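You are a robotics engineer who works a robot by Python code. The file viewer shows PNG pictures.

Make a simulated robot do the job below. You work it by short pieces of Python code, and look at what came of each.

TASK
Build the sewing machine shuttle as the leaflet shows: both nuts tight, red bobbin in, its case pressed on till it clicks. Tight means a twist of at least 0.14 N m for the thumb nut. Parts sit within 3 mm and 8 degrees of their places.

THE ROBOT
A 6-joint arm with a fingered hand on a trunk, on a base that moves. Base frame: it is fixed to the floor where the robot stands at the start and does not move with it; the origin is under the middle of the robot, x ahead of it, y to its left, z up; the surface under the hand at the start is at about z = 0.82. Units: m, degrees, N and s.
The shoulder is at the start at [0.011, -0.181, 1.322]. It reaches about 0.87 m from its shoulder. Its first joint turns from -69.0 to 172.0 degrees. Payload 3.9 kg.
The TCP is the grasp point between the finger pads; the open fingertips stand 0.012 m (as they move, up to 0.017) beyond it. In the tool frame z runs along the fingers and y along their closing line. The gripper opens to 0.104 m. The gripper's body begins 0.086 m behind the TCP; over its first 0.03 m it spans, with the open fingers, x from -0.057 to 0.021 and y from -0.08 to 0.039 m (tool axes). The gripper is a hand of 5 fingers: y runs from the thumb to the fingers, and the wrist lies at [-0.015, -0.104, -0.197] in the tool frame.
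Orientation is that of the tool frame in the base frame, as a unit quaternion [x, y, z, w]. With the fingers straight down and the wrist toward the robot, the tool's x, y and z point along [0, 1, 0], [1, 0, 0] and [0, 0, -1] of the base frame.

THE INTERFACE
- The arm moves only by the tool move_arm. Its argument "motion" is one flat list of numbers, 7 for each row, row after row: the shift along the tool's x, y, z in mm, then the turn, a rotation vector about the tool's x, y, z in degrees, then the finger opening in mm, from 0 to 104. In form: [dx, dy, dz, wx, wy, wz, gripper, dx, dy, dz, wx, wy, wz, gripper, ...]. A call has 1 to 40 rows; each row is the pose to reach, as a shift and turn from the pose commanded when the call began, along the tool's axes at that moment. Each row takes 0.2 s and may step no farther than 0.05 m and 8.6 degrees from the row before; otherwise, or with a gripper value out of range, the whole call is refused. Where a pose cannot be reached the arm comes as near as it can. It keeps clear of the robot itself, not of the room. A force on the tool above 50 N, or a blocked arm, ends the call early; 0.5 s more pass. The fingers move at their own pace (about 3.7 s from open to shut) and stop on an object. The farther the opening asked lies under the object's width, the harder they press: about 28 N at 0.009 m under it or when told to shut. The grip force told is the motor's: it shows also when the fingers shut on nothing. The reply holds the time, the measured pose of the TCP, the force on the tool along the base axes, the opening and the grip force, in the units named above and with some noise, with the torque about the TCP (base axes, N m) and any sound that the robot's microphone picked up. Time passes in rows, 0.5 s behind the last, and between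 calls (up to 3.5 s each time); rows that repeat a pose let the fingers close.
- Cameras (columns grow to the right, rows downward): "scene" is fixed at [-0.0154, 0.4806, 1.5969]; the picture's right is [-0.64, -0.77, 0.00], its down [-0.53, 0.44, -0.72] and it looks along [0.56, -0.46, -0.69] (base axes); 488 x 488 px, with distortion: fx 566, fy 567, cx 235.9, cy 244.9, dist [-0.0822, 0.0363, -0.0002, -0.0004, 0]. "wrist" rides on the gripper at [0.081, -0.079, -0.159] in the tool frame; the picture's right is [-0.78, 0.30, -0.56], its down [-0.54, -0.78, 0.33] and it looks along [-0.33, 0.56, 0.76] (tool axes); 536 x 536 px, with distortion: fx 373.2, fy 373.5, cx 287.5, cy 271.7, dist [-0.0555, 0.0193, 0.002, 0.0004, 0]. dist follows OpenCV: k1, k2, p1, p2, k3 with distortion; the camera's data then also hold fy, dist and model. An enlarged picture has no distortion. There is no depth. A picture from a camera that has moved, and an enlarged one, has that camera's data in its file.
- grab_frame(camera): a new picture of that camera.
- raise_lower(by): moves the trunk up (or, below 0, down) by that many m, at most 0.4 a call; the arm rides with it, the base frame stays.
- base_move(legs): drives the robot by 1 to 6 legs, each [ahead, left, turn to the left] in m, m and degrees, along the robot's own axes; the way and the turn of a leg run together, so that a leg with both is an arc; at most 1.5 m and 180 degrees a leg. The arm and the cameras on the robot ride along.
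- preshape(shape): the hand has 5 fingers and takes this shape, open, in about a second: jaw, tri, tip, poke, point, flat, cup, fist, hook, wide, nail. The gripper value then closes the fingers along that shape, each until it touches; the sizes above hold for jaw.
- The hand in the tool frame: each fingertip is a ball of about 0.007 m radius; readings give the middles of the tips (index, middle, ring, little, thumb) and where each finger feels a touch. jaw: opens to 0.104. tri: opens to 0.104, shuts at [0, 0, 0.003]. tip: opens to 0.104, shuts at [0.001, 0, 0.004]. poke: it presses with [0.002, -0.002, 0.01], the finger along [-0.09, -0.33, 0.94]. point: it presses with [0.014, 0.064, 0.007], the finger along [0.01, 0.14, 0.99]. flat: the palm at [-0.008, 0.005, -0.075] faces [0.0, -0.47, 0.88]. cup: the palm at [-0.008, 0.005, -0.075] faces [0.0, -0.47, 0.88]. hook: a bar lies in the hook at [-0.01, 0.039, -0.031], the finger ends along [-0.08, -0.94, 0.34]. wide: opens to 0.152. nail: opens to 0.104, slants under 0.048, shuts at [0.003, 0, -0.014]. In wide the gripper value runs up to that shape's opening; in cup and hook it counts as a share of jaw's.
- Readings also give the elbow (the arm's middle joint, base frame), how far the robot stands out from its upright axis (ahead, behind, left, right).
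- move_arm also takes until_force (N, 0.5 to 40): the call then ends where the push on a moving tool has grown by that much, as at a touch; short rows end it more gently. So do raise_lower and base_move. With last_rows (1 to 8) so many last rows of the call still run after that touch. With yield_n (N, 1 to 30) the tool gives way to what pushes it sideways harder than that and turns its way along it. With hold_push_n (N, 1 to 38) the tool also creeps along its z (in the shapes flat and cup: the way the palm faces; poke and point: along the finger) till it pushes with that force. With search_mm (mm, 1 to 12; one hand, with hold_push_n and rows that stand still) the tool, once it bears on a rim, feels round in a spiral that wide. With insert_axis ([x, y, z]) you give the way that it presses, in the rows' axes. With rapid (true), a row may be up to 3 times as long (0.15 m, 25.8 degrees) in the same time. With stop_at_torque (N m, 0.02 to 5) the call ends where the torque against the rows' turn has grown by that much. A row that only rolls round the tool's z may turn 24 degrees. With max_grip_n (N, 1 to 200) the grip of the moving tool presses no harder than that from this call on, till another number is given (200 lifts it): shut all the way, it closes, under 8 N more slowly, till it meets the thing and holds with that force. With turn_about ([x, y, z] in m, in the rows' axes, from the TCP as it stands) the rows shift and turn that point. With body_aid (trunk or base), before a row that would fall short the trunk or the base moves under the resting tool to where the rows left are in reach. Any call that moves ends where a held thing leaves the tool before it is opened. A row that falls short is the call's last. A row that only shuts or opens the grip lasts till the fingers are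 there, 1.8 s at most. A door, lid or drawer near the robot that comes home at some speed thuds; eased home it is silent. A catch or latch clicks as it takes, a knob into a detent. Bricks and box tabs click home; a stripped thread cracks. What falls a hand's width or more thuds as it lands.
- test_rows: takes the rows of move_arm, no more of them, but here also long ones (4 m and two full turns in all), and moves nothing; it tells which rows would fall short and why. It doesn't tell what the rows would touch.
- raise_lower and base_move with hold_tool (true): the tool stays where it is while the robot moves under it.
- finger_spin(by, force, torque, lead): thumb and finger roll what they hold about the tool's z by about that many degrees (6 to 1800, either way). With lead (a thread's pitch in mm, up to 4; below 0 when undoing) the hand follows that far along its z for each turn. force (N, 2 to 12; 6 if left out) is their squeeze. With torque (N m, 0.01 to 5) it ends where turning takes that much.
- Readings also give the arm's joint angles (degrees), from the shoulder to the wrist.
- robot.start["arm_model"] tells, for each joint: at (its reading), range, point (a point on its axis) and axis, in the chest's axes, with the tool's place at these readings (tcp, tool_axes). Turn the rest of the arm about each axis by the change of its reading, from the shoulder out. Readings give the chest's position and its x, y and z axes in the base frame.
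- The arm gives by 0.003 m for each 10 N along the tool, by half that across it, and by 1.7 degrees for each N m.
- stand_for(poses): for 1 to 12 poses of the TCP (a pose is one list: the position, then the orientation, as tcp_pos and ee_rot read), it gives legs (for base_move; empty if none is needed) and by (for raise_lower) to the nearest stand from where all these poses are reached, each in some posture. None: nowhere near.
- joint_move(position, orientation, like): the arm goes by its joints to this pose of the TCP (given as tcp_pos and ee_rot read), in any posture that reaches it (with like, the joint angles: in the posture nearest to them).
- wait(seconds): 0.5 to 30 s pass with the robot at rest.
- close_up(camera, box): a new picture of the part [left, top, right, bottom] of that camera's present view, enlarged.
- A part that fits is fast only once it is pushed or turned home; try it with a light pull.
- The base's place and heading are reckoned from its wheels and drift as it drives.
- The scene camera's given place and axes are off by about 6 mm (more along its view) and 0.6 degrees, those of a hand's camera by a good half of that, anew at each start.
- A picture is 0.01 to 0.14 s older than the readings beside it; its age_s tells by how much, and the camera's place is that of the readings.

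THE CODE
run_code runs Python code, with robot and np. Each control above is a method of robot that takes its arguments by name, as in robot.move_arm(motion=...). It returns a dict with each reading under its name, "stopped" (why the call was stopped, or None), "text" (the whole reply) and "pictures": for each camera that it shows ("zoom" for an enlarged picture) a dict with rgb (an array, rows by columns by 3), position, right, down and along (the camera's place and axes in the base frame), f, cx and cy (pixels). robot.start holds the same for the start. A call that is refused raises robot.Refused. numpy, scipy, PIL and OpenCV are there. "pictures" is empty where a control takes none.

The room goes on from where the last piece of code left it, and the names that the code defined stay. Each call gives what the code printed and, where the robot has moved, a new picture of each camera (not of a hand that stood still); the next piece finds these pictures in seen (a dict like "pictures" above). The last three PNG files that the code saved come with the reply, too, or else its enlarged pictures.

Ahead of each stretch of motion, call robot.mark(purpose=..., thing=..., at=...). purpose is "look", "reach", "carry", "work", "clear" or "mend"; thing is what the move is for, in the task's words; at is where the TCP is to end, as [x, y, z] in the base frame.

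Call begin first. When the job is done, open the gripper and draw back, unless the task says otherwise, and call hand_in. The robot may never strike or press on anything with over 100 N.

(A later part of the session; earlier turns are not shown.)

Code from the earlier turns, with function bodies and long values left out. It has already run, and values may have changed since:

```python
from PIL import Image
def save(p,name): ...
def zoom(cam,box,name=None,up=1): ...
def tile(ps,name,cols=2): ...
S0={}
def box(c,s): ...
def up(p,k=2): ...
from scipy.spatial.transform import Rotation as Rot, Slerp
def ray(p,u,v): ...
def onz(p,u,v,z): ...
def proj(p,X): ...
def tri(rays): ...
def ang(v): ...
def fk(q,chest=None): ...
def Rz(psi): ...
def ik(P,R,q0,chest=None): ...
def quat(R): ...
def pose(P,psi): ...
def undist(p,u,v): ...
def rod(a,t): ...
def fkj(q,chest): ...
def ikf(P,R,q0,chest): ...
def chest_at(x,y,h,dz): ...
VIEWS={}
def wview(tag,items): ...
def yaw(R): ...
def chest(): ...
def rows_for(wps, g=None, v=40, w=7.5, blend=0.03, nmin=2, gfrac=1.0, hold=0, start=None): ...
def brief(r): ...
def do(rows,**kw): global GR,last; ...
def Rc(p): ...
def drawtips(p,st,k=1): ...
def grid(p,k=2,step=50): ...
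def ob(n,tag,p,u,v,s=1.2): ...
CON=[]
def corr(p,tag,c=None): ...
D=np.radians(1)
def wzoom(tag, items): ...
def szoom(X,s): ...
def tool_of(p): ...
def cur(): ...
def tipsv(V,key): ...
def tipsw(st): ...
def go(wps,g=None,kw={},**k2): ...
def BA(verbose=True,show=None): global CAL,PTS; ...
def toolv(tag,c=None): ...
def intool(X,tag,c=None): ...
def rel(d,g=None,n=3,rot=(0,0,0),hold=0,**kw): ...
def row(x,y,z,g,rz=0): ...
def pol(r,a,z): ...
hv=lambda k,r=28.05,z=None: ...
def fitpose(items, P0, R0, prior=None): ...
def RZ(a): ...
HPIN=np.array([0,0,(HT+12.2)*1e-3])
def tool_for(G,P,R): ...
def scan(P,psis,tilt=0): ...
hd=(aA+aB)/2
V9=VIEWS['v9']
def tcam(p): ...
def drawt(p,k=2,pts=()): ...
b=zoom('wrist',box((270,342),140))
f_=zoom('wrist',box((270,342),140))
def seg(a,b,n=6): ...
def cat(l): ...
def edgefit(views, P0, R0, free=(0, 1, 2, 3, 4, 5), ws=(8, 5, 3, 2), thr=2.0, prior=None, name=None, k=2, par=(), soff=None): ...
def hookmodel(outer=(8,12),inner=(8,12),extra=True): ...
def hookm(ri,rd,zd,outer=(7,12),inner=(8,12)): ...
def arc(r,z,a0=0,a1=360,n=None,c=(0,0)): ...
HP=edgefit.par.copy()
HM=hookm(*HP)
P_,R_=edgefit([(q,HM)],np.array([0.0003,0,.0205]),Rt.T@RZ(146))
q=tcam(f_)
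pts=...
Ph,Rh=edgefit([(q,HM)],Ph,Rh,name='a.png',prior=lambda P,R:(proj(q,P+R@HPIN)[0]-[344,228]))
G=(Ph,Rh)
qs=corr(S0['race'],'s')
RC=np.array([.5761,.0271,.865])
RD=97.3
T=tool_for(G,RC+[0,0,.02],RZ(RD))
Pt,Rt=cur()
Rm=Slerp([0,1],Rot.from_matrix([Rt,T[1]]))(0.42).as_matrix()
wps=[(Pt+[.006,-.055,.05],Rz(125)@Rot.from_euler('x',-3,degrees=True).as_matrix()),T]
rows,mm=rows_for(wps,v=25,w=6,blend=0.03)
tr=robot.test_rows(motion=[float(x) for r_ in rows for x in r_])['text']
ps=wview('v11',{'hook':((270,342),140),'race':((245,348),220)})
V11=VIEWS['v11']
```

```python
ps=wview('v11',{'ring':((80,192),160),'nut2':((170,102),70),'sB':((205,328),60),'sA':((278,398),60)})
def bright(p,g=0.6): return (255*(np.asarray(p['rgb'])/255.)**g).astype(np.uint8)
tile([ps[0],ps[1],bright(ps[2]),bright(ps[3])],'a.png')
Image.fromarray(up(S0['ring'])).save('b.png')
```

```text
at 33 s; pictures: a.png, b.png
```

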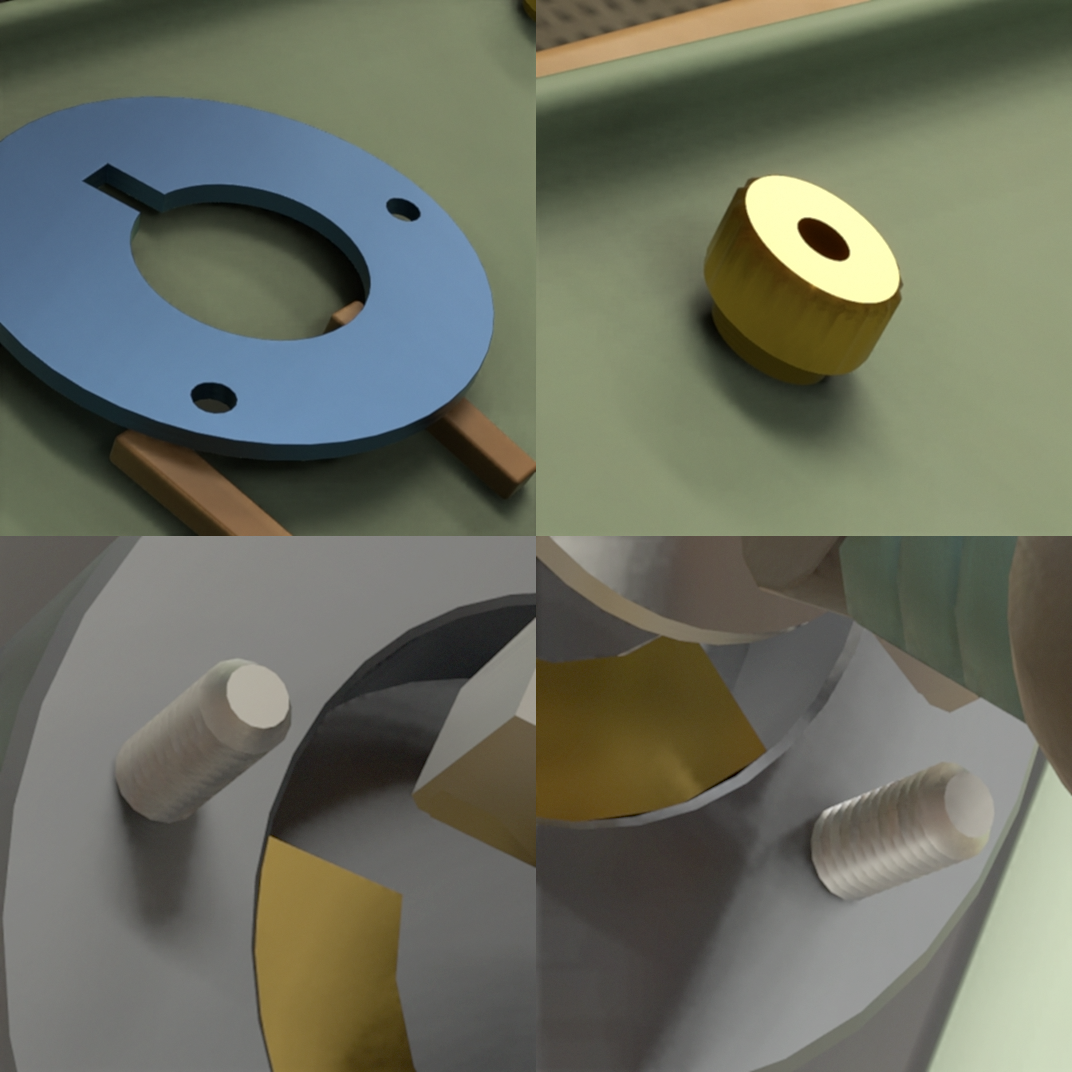

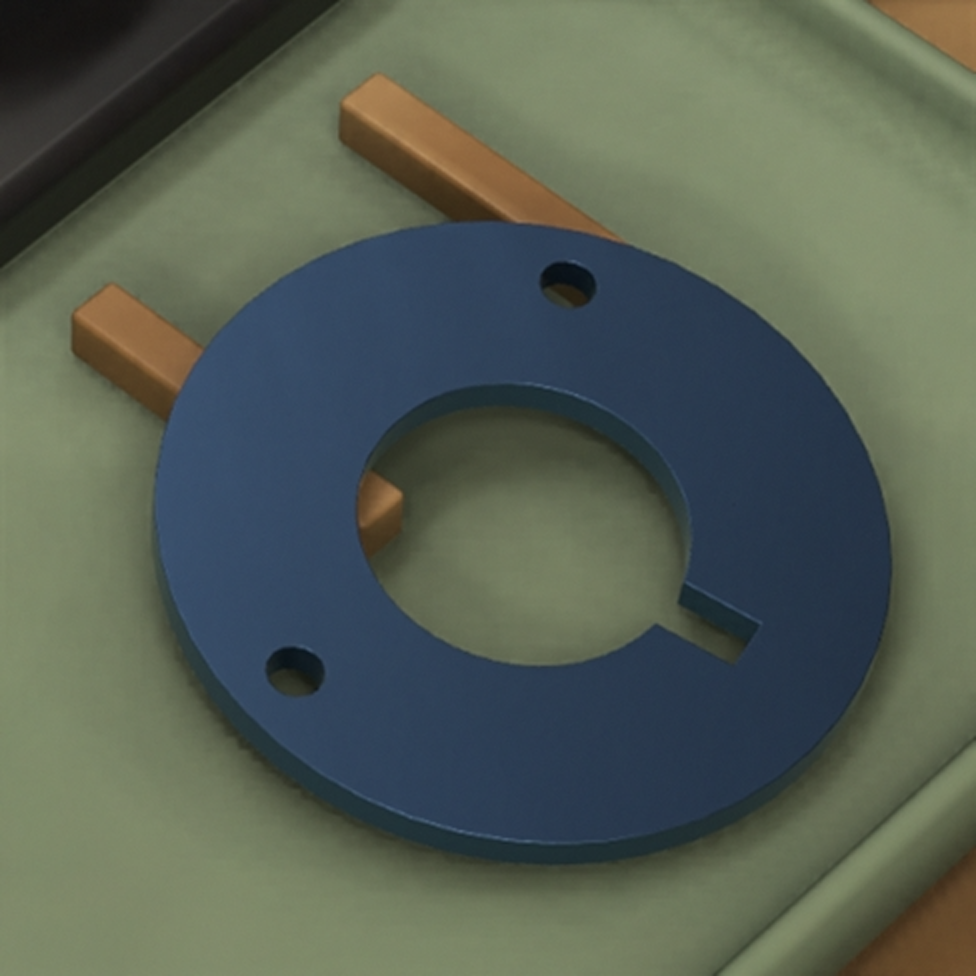

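```python
ob('studB','v11',V11['sB'],258,696-536,2);ob('studB','s',S0['race'],750/2,409/2)
ob('studA','v11',V11['sA'],969-536,805-536,2)
ob('drvBi','v11',V11['sB'],402,895-536,2);ob('drvBi','s',S0['race'],622/2,447/2)
ob('nut2','v11',V11['nut2'],824-536,239.5,2)
ob('holeA','v11',V11['ring'],213.5,397.5);ob('holeA','s',S0['ring'],568/2,284/2)
ob('holeB','v11',V11['ring'],403,209.5);ob('holeB','s',S0['ring'],295.5/2,671/2)
ob('notA','v11',V11['ring'],83,181);ob('notA','s',S0['ring'],762/2,624/2)
ob('notB','v11',V11['ring'],108,163.5);ob('notB','s',S0['ring'],735/2,664/2)
CON.append(lambda X:[(X['studA'][2]-X['studB'][2])/1e-4,(X['drvBi'][2]-X['drvAi'][2])/2e-4])
BA(show=['studA','studB','drvAo','drvAi','drvBi','holeA','holeB','notA','notB','nut2'])
RD=ang(PTS['studA']-PTS['studB'])+90;print(RD,np.linalg.norm(PTS['studA']-PTS['studB']),np.linalg.norm(PTS['holeA']-PTS['holeB']))
qs=corr(S0['race'],'s');qw=corr(V11['race'],'v11')
c=onz(qs,246,201,PTS['drvBi'][2]+.0003)
RC,_=edgefit([(qs,lambda a,b_:cat([arc(a,0,60,220),arc(b_,0,-130,50)])),(qw,lambda a,b_:cat([arc(a,0,130,300),arc(b_,0,110,330)]))],c,np.eye(3),free=(0,1,2),par=(29.1,45.5),name='b.png');print(RC)
for n in ['studA','studB','drvAo','drvAi','drvBi']: print(n,np.linalg.norm((PTS[n]-RC)[:2]),ang(PTS[n]-RC)-RD,PTS[n][2]-RC[2])
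q=corr(V11['hook'],'v11');Pt,Rt=toolv('v11')
pts=[(hv(12),(481,388)),(hv(12,HP[0]),(555,423)),(hv(12,z=0),(427,430)),(hv(9),(597,271)),(hv(8),(654,274))]
Ph,Rh=edgefit([(q,HM)],Pt+Rt@G[0],Rt@G[1],ws=(14,10,6,3,2),name='a.png')
print('hook-race',(Ph-RC)*1000,Rh[:,2],ang(Rh[:,0])-RD,'in tool',(Ph-Pt)@Rt,(Ph+Rh@HPIN-Pt)@Rt)
```

```text
cost 23.6 n 132
s [-0.87  2.49 17.22] [ 0.428  0.096 -0.236] [0.0007] sd [3.1267 2.6541 4.2529] [0.1532 0.1948 0.192 ]
w [-0.77  1.09 -2.64] [-0.003 -0.247  0.123] [0.] sd [0.8669 0.9068 1.3042] [0.1689 0.1767 0.1824]
v0 [-0.07  2.83  0.04] [0.006 0.003 0.096] []
v1 [-0.04  0.09  0.44] [-0.006 -0.059 -0.047] []
v11 [ 0.04 -0.61 -0.95] [-0.091 -0.007  0.064] []
v2 [-0.6   0.08 -0.43] [-0.006 -0.133  0.045] []
v3 [ 0.1  -0.02  0.44] [-0.029 -0.015 -0.044] []
v3b [ 0.09 -0.17  0.49] [-0.013 -0.    -0.002] []
v4 [ 0.5  -0.07  1.12] [0.095 0.181 0.111] []
v5 [-1.11 -0.14 -0.31] [-0.017 -0.02  -0.031] []
v8 [ 0.13 -0.18 -0.37] [-0.019  0.053 -0.035] []
v9 [ 0.72  1.01 -0.37] [ 0.022 -0.017 -0.104] []
drvAi [0.5911 0.0254 0.8681] [1.1 1.2 1.2]
drvAo [0.6008 0.0232 0.8681] [1.1 1.2 1.2]
drvBi [0.5564 0.021  0.8682] [1.1 1.1 1.2]
holeA [0.4501 0.0104 0.8401] [1.2 1.2 1.2]
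holeB [0.4269 0.0752 0.8376] [1.1 1.1 1.2]
notA [0.3992 0.0248 0.8336] [1.3 1.3 1.2]
notB [0.3968 0.0314 0.8335] [1.3 1.3 1.2]
nut2 [0.3788 0.176  0.8422] [1.1 1.  1.1]
studA [0.6087 0.0213 0.8821] [1.1 1.2 1.2]
studB [0.5403 0.013  0.8821] [1.1 1.2 1.2]
big [('hookBi', 'v2', array([ 0.5, -2.7]))]
96.96977092608991 0.06890980734776286 0.06888539335622691
  edgefit n 138 / 146 med 0.24 par [29.1  45.03]
[0.573  0.0296 0.8692]
studA 0.036710854791243065 -109.98654868062292 0.012933139395330362
studB 0.03662635801691445 -249.96536916726916 0.01294303980151501
drvAo 0.0285199311422995 -109.97440204569371 -0.0010723330991000424
drvAi 0.01864632778115169 -110.11436095771275 -0.0010548479074006245
drvBi 0.018699668286883415 -249.62098814456647 -0.0010304233887042935
  edgefit n 103 / 103 med 0.16 par []
hook-race [ 3.2484 -1.717  13.4557] [-0.0106  0.0223  0.9997] 2.194108313896294 in tool [ 0.0006 -0.0032  0.0201] [ 0.0002  0.0019 -0.0032]
at 33 s; pictures: a.png
```

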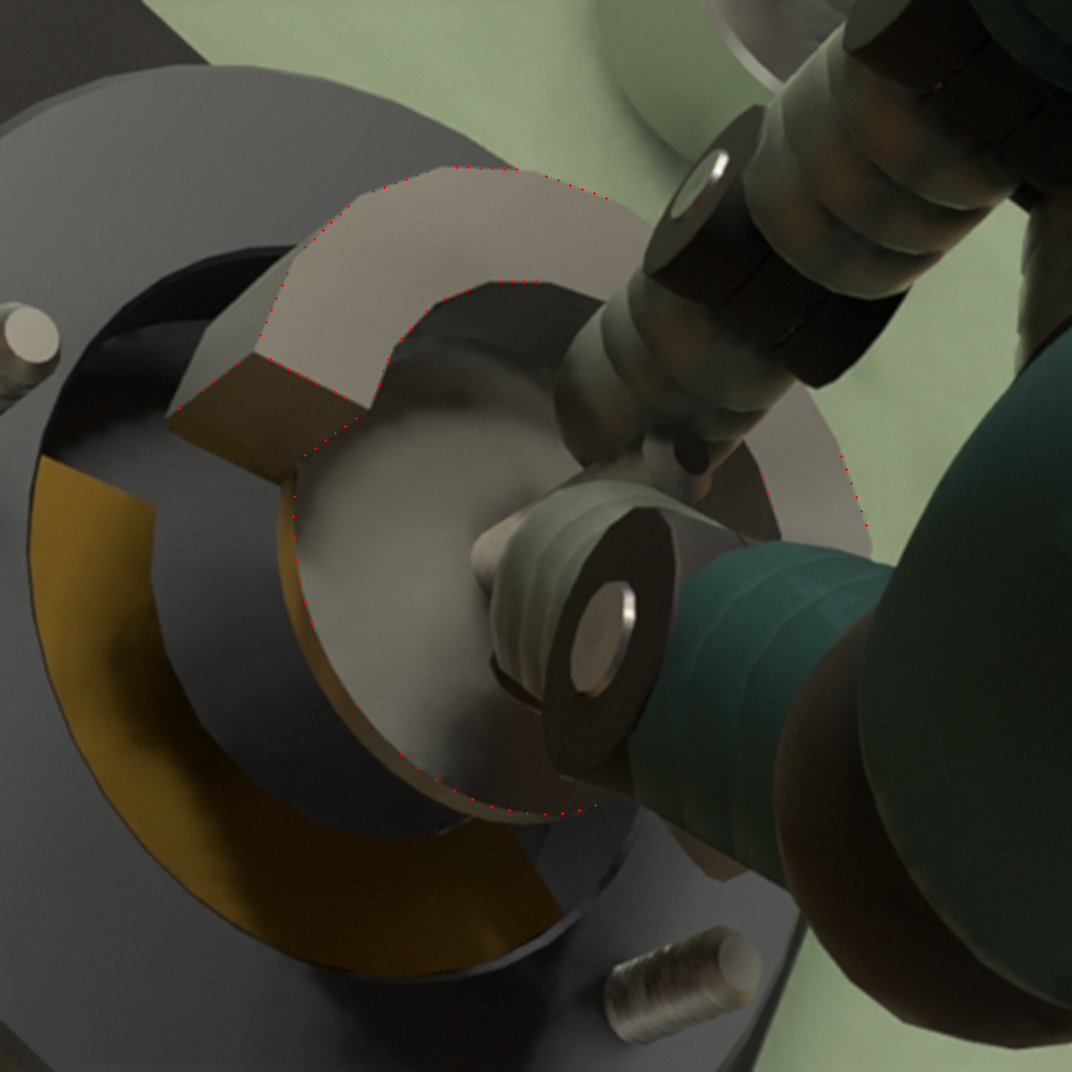

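```python
SA=pol(36.67,-110,0)[:2]*1e3;SB=pol(36.67,110,0)[:2]*1e3
RR=RZ(RD)
def racem(rs=2.05,o=(15,235),i=(35,255),drv=True):
    l=[arc(29.1,0,*i),arc(45.03,0,*o),arc(rs,12.93,n=20,c=SA),arc(rs,12.93,n=20,c=SB)]
    if drv: l+=[seg(pol(18.7,110,-1.05),pol(28,110,-1.05),8),seg(pol(20,-110,-1.05),pol(28,-110,-1.05),8)]
    return cat(l)
def wcam(p,T):
    q=tcam(p);P,R=T
    q.update(position=P+R@q['position'],right=R@q['right'],down=R@q['down'],along=R@q['along']);return q
def locate(p,model,Pm,Rm,name=None,ws=(14,9,5,3,2),T0=None):
    # true tool pose from a fixed thing's edges
    Pt,Rt=T0 if T0 is not None else cur();q=tcam(p)
    P0=(Pm-Pt)@Rt;R0=Rt.T@Rm
    P,R=edgefit([(q,model)],P0,R0,ws=ws,name=name,prior=lambda P,R:np.r_[(P-P0)/4e-3,Rot.from_matrix(R@R0.T).as_rotvec()/D/.3])
    R2=Rm@R.T;P2=Pm-R2@P;print('  tool fix',((P2-Pt)*1e3).round(2),(Rot.from_matrix(R2@Rt.T).as_rotvec()/D).round(2))
    return P2,R2
edgefit([(corr(V11['sB'],'v11'),lambda r_:arc(r_,12.93,n=30,c=SB))],RC,RR,free=(0,1),par=(2.05,))
T11=locate(V11['race'],racem(),RC,RR);print(T11[0],toolv('v11')[0])
HS=cat([seg(hv(k),hv(k+1)) for k in range(2,12)]+[seg(hv(k,z=0),hv(k+1,z=0)) for k in range(5,12)]+[seg(hv(12),hv(12,z=0))])
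Ph,Rh=edgefit([(wcam(V11['hook'],T11),HM),(corr(V11['s'],'s'),HS)],Ph,Rh,name='b.png',k=1)
print('hook-race',(Ph-RC)*1000,Rh[:,2],ang(Rh[:,0])-RD)
def goto(T,Tn,g=None,n=4,via=None,**kw):
    # relative move from the true tool pose Tn to T
    d=(T[0]-Tn[0])@Tn[1]*1e3;w=Rot.from_matrix(Tn[1].T@T[1]).as_rotvec()/D
    print('  shift',d.round(2),'turn',w.round(2));return rel(d,g,n,w,**kw)
def hookmeasure(tag):
    global G
    ps=wview(tag,{'hook':((270,342),140),'race':((255,345),230)});s=szoom(RC+[0,0,.005],70);VIEWS[tag]['s']=s
    Tn=locate(ps[1],racem(),RC,RR,name='a.png')
    Ph,Rh=edgefit([(wcam(ps[0],Tn),HM),(corr(s,'s'),HS)],Tn[0]+Tn[1]@G[0],Tn[1]@G[1],ws=(12,8,5,3,2),name='b.png',k=1)
    G=((Ph-Tn[0])@Tn[1],Tn[1].T@Rh)
    print('hook-race',(Ph-RC)*1000,Rh[:,2],ang(Rh[:,0])-RD,'in tool',G[0]);return Tn,Ph,Rh
G=((Ph-T11[0])@T11[1],T11[1].T@Rh)
assert np.linalg.norm((Ph-RC)*1000-[3.2,-1.7,13.5])<1.5
goto(tool_for(G,RC+[0,0,.003],RR),T11,n=4,until_force=3)
Tn,Ph,Rh=hookmeasure('v12')
```

```text
edgefit n 30 / 30 med 0.05 par [2.01]
  edgefit n 144 / 144 med 0.24 par []
  tool fix [-0.01 -0.85 -1.12] [0.03 0.01 0.1 ]
[0.5767 0.0273 0.9031] [0.5767 0.0273 0.9031]
  edgefit n 208 / 211 med 0.46 par []
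hook-race [ 3.2692 -1.7691 13.5874] [-0.0001  0.0144  0.9999] 2.273981741464226
  shift [ 2.81  0.42 10.83] turn [-0.73 -0.73  2.19]
t 34.2 stop: None tcp [0.5721, 0.0277, 0.895] yaw 107.9 z [-0.038  0.207 -0.977] F [0.4, 0.4, -1.0] T [0.01, -0.01, -0.02] grip 0.002 6.2
   fingertips: [[0.0018, 0.0077, 0.0039], [-0.0079, -0.0012, -0.0599], [-0.0253, -0.004, -0.0646], [-0.0366, -0.006, -0.0712], [-0.0008, -0.0087, 0.0025]] | touch: [[0.001, 0.0021, 0.0028], -, -, -, [0.0002, -0.0033, 0.0035]] | joint angles: [31.0, 42.0, 0.0, 54.6, 83.8, -98.4, -95.8] | joints allow a turn about the tool's z of: [200.0, -20.0] | chest position: [-0.0537, 0.1611, 1.3217]
   cam-tcp [0.5714 0.0277 0.8931] yaw 107.98 z [-0.0379  0.2046 -0.9781]
  edgefit n 134 / 144 med 0.23 par []
  tool fix [0.04 0.93 0.41] [ 0.09 -0.05  0.01]
  edgefit n 205 / 211 med 0.23 par []
hook-race [-1.8275  0.7547  3.1021] [-0.0022 -0.0343  0.9994] 0.5227836660437788 in tool [ 0.0003 -0.0027  0.0211]
at 34 s; pictures: scene, wrist, a.png, b.png
```

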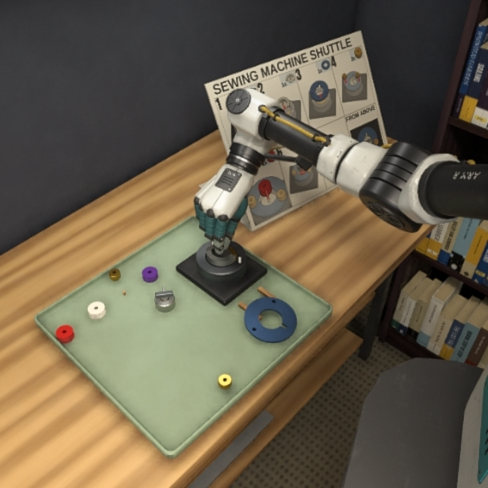

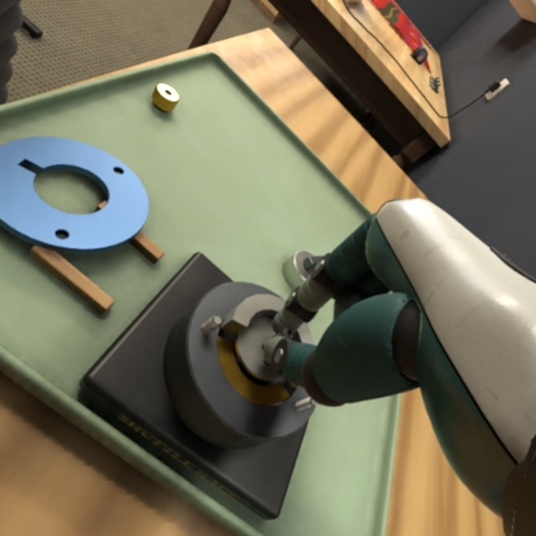

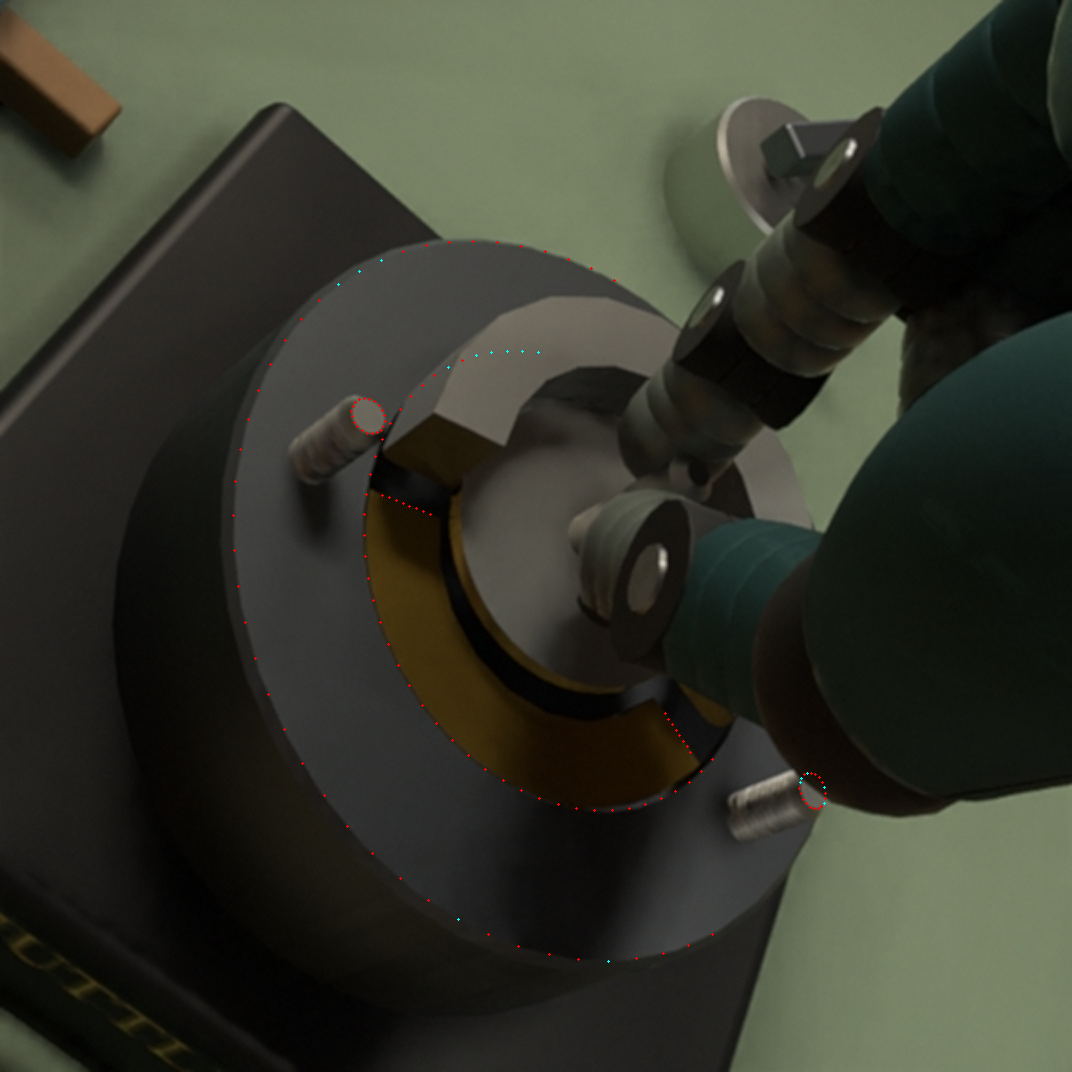

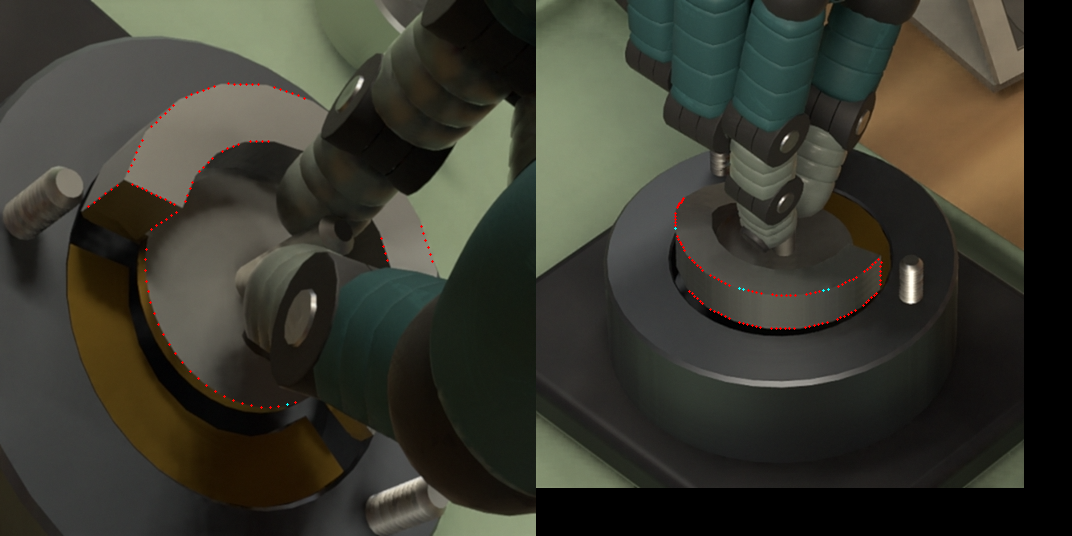

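```python
def shiftw(dw,Tn,g=None,n=3,yawd=0,**kw):
    return rel(np.array(dw,float)@Tn[1],g,n,np.array([0,0,yawd])@Tn[1],**kw)
shiftw([1.6,-0.75,-2.2],Tn,n=2,until_force=3)
Tn,Ph,Rh=hookmeasure('v13')
```

```text
t 34.8 stop: None tcp [0.5748, 0.0268, 0.8925] yaw 107.9 z [-0.038  0.205 -0.978] F [0.6, -0.4, -0.8] T [-0.05, 0.03, -0.01] grip 0.002 7.1
   fingertips: [[0.0018, 0.0077, 0.0039], [-0.0079, -0.0012, -0.0599], [-0.0253, -0.004, -0.0646], [-0.0366, -0.006, -0.0712], [-0.0008, -0.0087, 0.0025]] | touch: [[0.0012, 0.0035, 0.0027], -, -, -, [0.0012, -0.0033, 0.0041]] | joint angles: [32.1, 41.6, 0.0, 53.0, 83.0, -98.6, -96.7] | joints allow a turn about the tool's z of: [200.0, -10.0] | chest position: [-0.0535, 0.1614, 1.3217]
   cam-tcp [0.5739 0.0291 0.8912] yaw 108.03 z [-0.0387  0.2049 -0.978 ]
  edgefit n 126 / 144 med 0.24 par []
  tool fix [-0.62 -0.91  0.42] [-0.03  0.12 -0.07]
  edgefit n 196 / 211 med 0.23 par []
hook-race [ 0.0286 -0.0156  1.5435] [-0.005  -0.0307  0.9995] 0.31624858111275955 in tool [ 0.0004 -0.0029  0.0208]
at 35 s; pictures: scene, wrist, a.png, b.png
```

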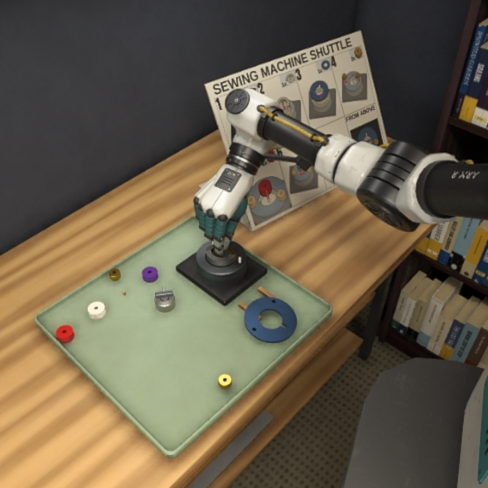

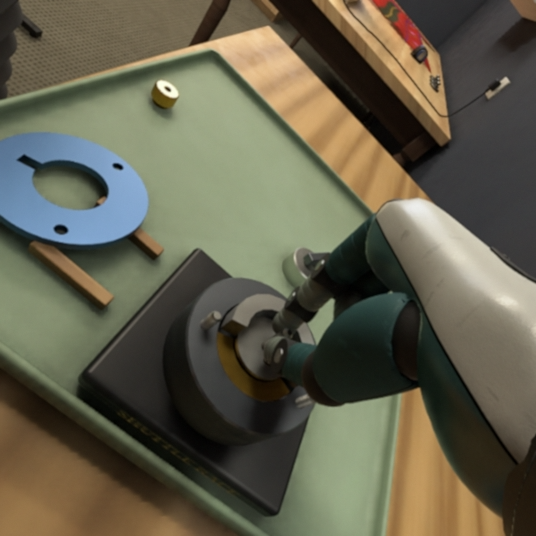

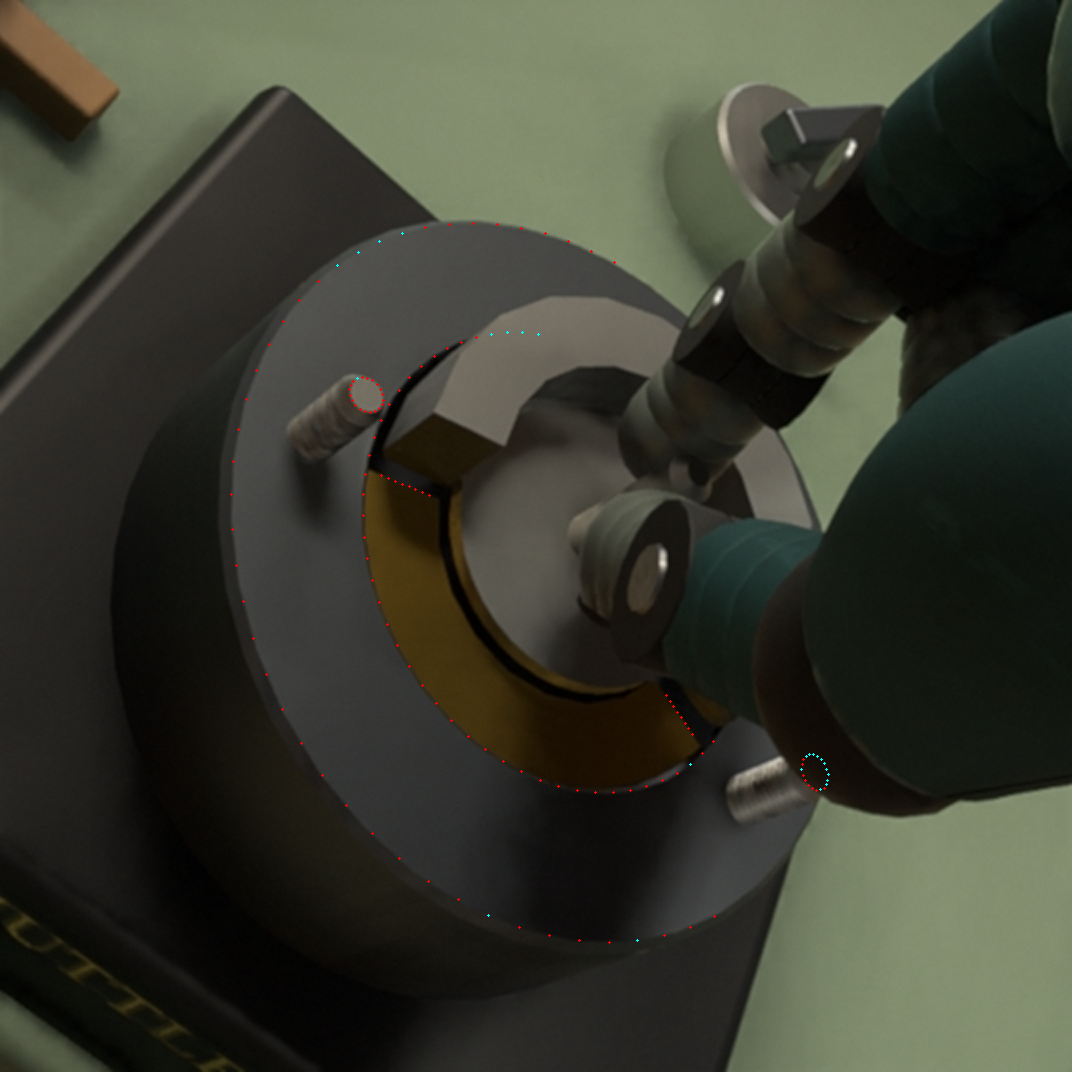

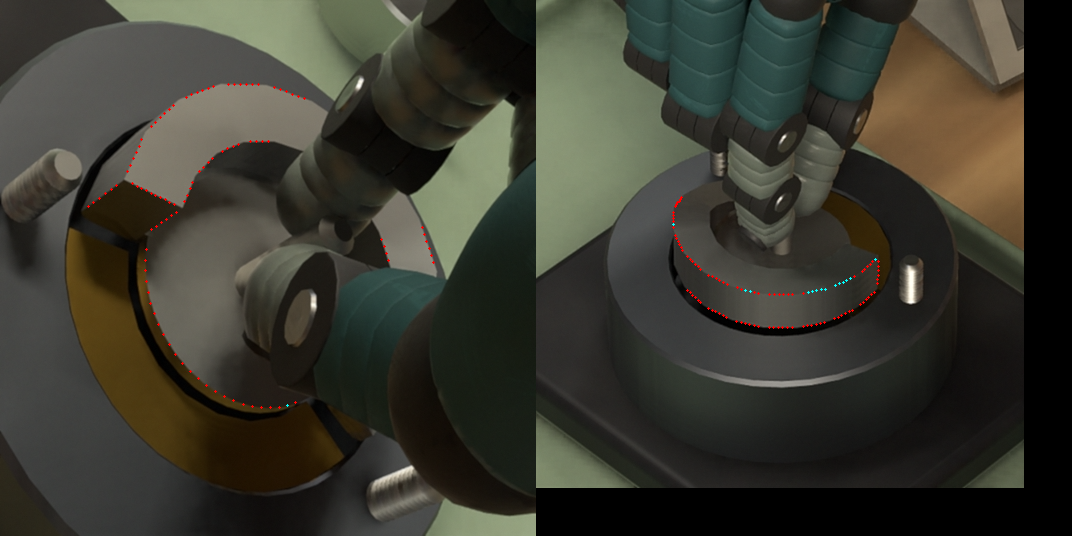

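```python
shiftw([0,0,-15.5],Tn,n=8,until_force=2.5)
Tn,Ph,Rh=hookmeasure('v14')
```

```text
t 37.1 stop: stopped in row 8: the force on the tool changed by as much as was asked; the commanded pose now lies on the row's line, as far along as the tool got tcp [0.5747, 0.0255, 0.8789] yaw 107.9 z [-0.038  0.207 -0.977] F [0.6, 0.0, -0.1] T [0.0, 0.0, -0.03] grip 0.002 7.4
   fingertips: [[0.0018, 0.0077, 0.0039], [-0.0079, -0.0012, -0.0599], [-0.0253, -0.004, -0.0646], [-0.0366, -0.006, -0.0712], [-0.0008, -0.0087, 0.0025]] | touch: [[0.0007, 0.0028, 0.0036], -, -, -, [0.0019, -0.0026, 0.0045]] | joint angles: [33.9, 40.3, 0.0, 48.1, 80.7, -98.2, -100.2] | joints allow a turn about the tool's z of: [210.0, -10.0] | chest position: [-0.0536, 0.1616, 1.3217] | stopped in row 8: the force on the tool changed by as much as was asked; the commanded pose now lies on the row's line, as far along as the tool got
   cam-tcp [0.5741 0.0272 0.8769] yaw 108.09 z [-0.0397  0.2062 -0.9777]
  edgefit n 115 / 144 med 0.23 par []
  tool fix [-0.47 -0.3   1.03] [-0.04 -0.    0.06]
  edgefit n 128 / 211 med 0.25 par []
hook-race [  0.0157  -0.5321 -12.2509] [ 0.0152 -0.0438  0.9989] 0.7896373116518305 in tool [ 0.0005 -0.0022  0.021 ]
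at 37 s; pictures: scene, wrist, a.png, b.png
```

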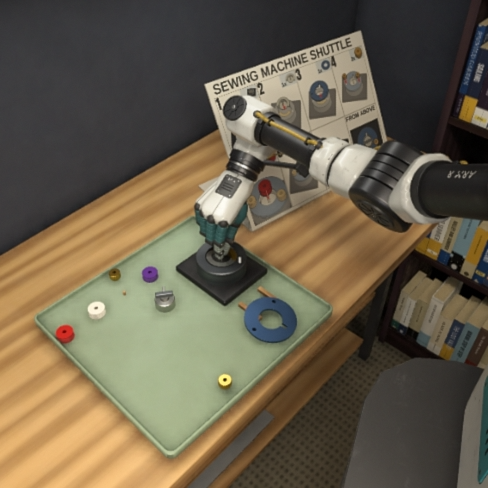

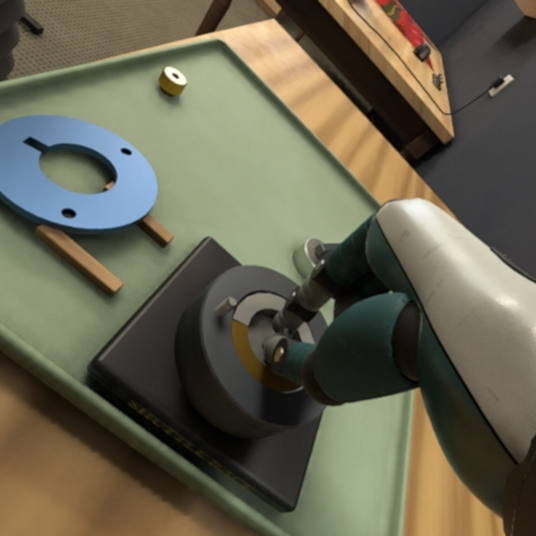

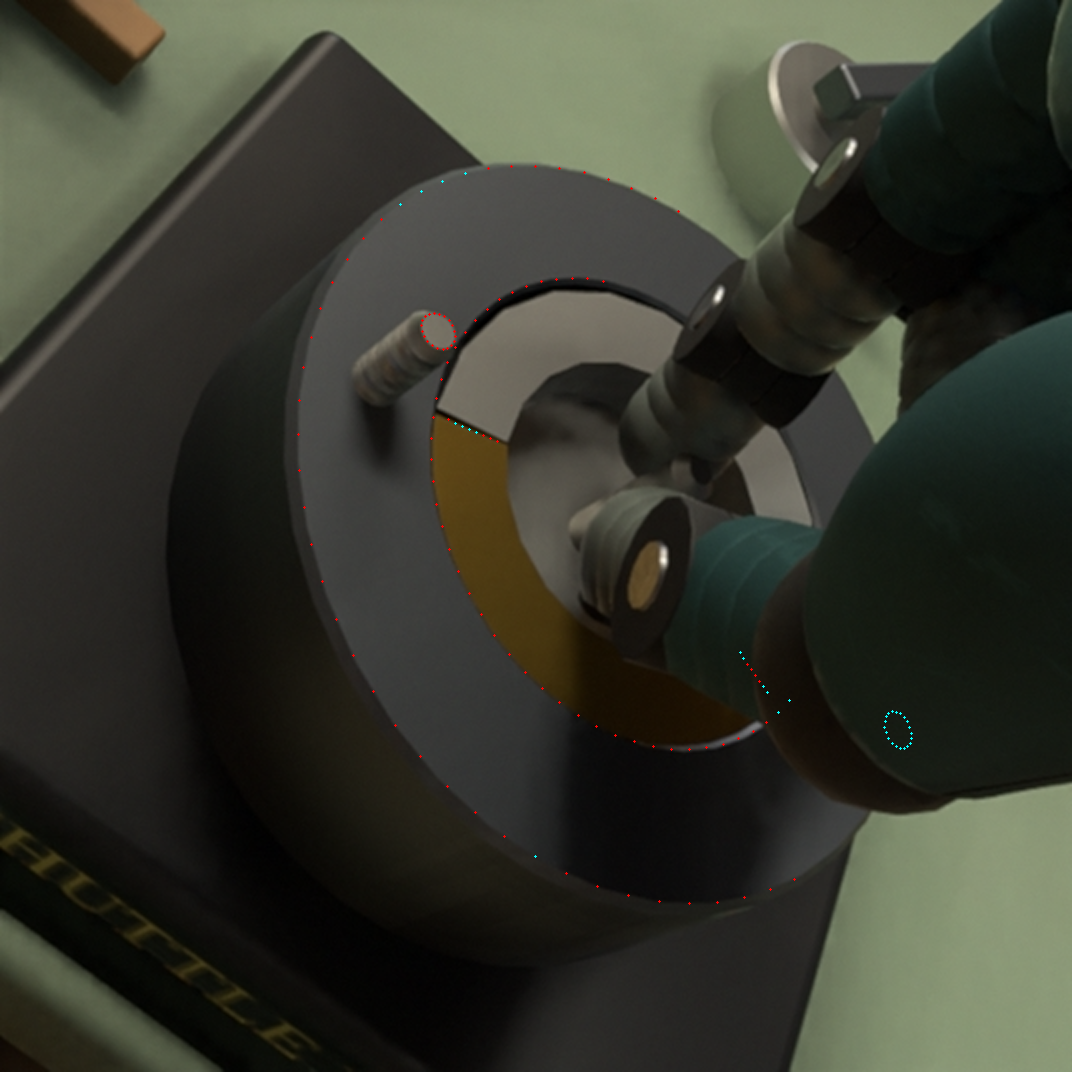

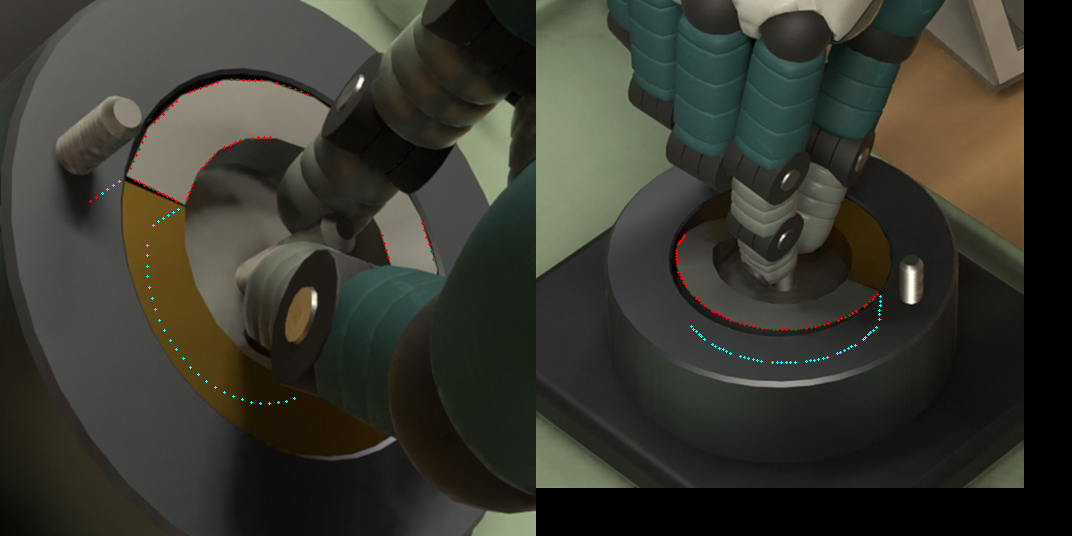

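```python
def ringm(ro=45.5,ri=21,rh=3.5,wn=3.5,ln=30,o=(0,360),i=(12,348),holes='AB',notch=True):
    l=[arc(ro,0,*o),arc(ri,0,*i)]
    if 'A' in holes: l.append(arc(rh,0,n=20,c=SA))
    if 'B' in holes: l.append(arc(rh,0,n=20,c=SB))
    if notch: l+=[seg(np.array([21.5,s*wn,0])*1e-3,np.array([ln,s*wn,0])*1e-3) for s in(1,-1)]+[seg(np.array([ln,-wn,0])*1e-3,np.array([ln,wn,0])*1e-3)]
    return cat(l)
mid=(PTS['holeA']+PTS['holeB'])/2;ey=PTS['holeA']-PTS['holeB'];ey/=np.linalg.norm(ey)
ex=(PTS['notA']+PTS['notB'])/2-mid;ex-=ey*(ex@ey);L=np.linalg.norm(ex);ex/=L
Rr=np.stack([ex,ey,np.cross(ex,ey)],1);Pr=mid-ex*SA[0]*1e-3;print(L*1e3+SA[0])
Pr,Rr=edgefit([(corr(S0['ring'],'s'),ringm),(corr(V11['ring'],'v11'),ringm)],Pr,Rr,par=(45.5,21,3.5,3.5,L*1e3+SA[0]),name='b.png',k=1);RP=edgefit.par.copy()
print(Pr,Rr[:,2],ang(Rr[:,0]),'tilt',np.degrees(np.arccos(Rr[2,2])),ang(Rr[:,2]))
edgefit([(corr(S0['ring'],'s'),lambda t:arc(RP[0],-t,-110,-10))],Pr,Rr,free=(),par=(4,));RT=edgefit.par[0]
robot.mark(purpose='clear',thing='shuttle hook',at=[0.574,0.027,0.9])
u=np.array([0,0,1.])@Tn[1]
do([row(0,0,0,10),row(*(u*5),10),row(*(u*15),12),row(*(u*22),12)])
ps=wview('v15',{'race':((245,345),230)});Image.fromarray(up(ps[0])).save('a.png')
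```

```text
30.84825211582165
  edgefit n 382 / 394 med 0.25 par [45.15 20.48  3.46  3.52 30.95]
[0.4268 0.0386 0.8373] [-0.1271 -0.0083  0.9919] -160.0944042233192 tilt 7.314939288694771 -176.2598471296067
  edgefit n 20 / 20 med 0.24 par [4.68]
t 39.1 stop: None tcp [0.5742, 0.0263, 0.9001] yaw 107.9 z [-0.038  0.207 -0.977] F [0.5, 0.7, 1.0] T [-0.04, 0.01, -0.03] grip 0.0131 0.1
   fingertips: [[0.0012, 0.0142, 0.0037], [-0.0093, -0.0029, -0.0498], [-0.0249, -0.0071, -0.057], [-0.0362, -0.009, -0.0639], [0.0003, -0.0145, 0.0029]] | joint angles: [31.5, 42.3, 0.0, 54.6, 84.0, -98.9, -95.5] | joints allow a turn about the tool's z of: [200.0, -20.0] | chest position: [-0.0536, 0.1615, 1.3217]
at 39 s; pictures: scene, wrist, b.png, a.png
```

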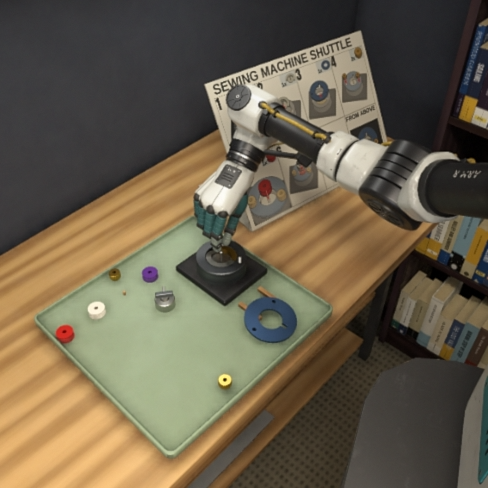

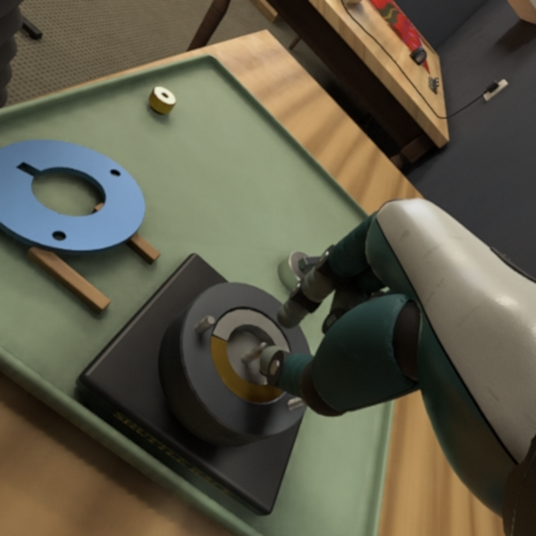

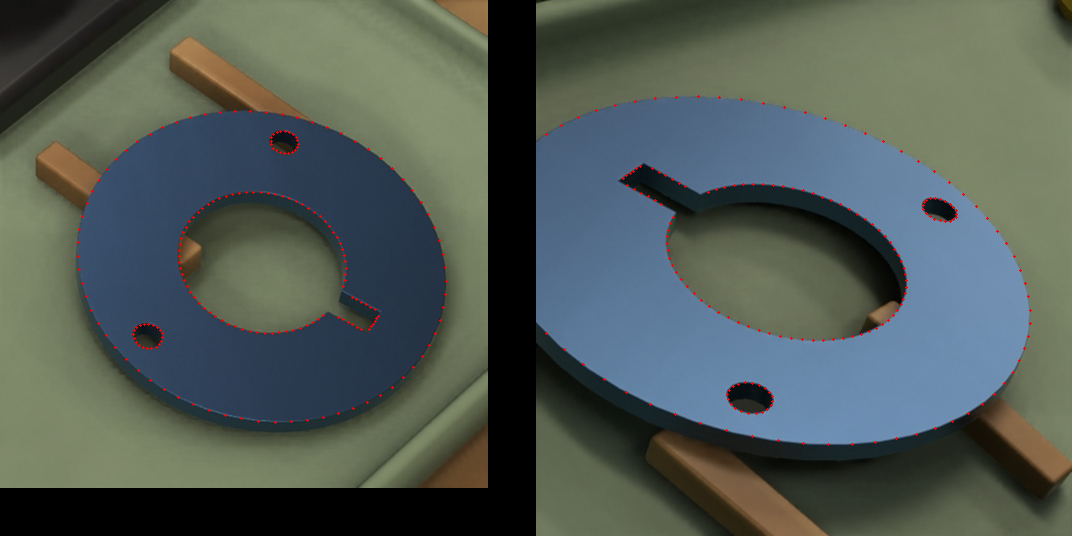

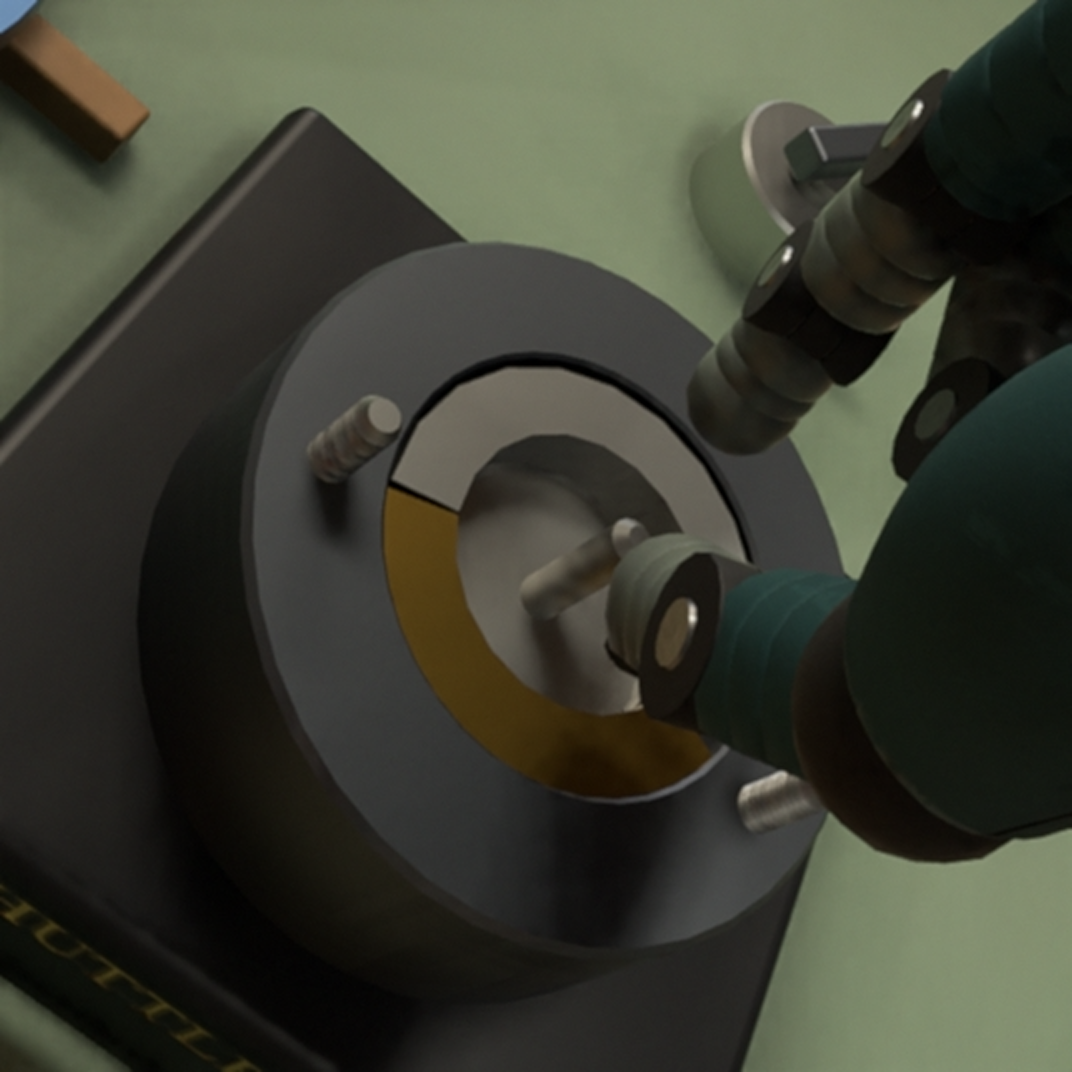

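```python
def frame(psi,nz):
    z=-np.array(nz,float);y=np.array([np.cos(psi*D),np.sin(psi*D),0]);y-=z*(y@z);y/=np.linalg.norm(y);return np.stack([np.cross(y,z),y,z],1)
Rg=frame(92,Rr[:,2]);GRING=np.array([-.0012,-.0005,.002]);Pg=Pr-Rg@GRING
robot.mark(purpose='reach',thing='blue race ring',at=[float(x) for x in Pg])
Pt,Rt=cur();sl=Slerp([0,1],Rot.from_matrix([Rt,Rg]))
wps=[(Pt+[-.02,0,.018],sl(.25).as_matrix()),(np.array([.48,.035,.912]),sl(.75).as_matrix()),(Pg+Rr[:,2]*.026,Rg)]
rows,mm=rows_for(wps,104);tr=robot.test_rows(motion=[float(x) for r_ in rows for x in r_])['text'];print(mm,tr)
assert tr.startswith('every row')
go(wps,g=104,v=30)
last=robot.preshape(shape='tri');brief(last)
```

```text
19.80806321033488 every row is in reach
fingertips at the last pose, as now bent (base frame): [[0.422, 0.052, 0.863], [0.426, 0.036, 0.917], [0.441, 0.032, 0.926], [0.451, 0.031, 0.935], [0.424, 0.025, 0.864]]
rows 8 margin 19.3
t 41.7 stop: None tcp [0.4219, 0.0393, 0.8652] yaw 91.8 z [ 0.12   0.012 -0.993] F [0.4, -0.4, -0.5] T [-0.01, 0.0, 0.0] grip 0.1041 0.0
   fingertips: [[0.0001, 0.0598, 0.0024], [-0.0088, -0.0031, -0.047], [-0.0249, -0.007, -0.0561], [-0.0357, -0.0085, -0.0619], [-0.0002, -0.0589, 0.0029]] | joint angles: [-27.2, 63.6, 0.0, 116.3, 79.1, -44.5, -52.1] | joints allow a turn about the tool's z of: [150.0, -60.0] | chest position: [-0.0551, 0.1613, 1.3227]
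   cam-tcp [0.4214 0.04   0.8647] err mm [-0.6  1.1 -0.2] yaw 91.73 z [ 0.1207  0.0106 -0.9926]
t 42.6 stop: None tcp [0.4223, 0.0393, 0.8651] yaw 91.6 z [ 0.122  0.01  -0.993] F [0.3, -0.2, 0.0] T [0.01, 0.01, 0.02] grip 0.1001 0.0
   fingertips: [[0.0077, 0.0568, 0.0031], [-0.0083, 0.0526, 0.0054], [-0.0249, -0.007, -0.0561], [-0.0357, -0.0085, -0.0619], [-0.0002, -0.0589, 0.0029]] | joint angles: [-27.0, 63.5, 0.0, 116.3, 79.0, -44.8, -52.1] | chest position: [-0.0551, 0.1613, 1.3227]
at 43 s; pictures: scene, wrist
```

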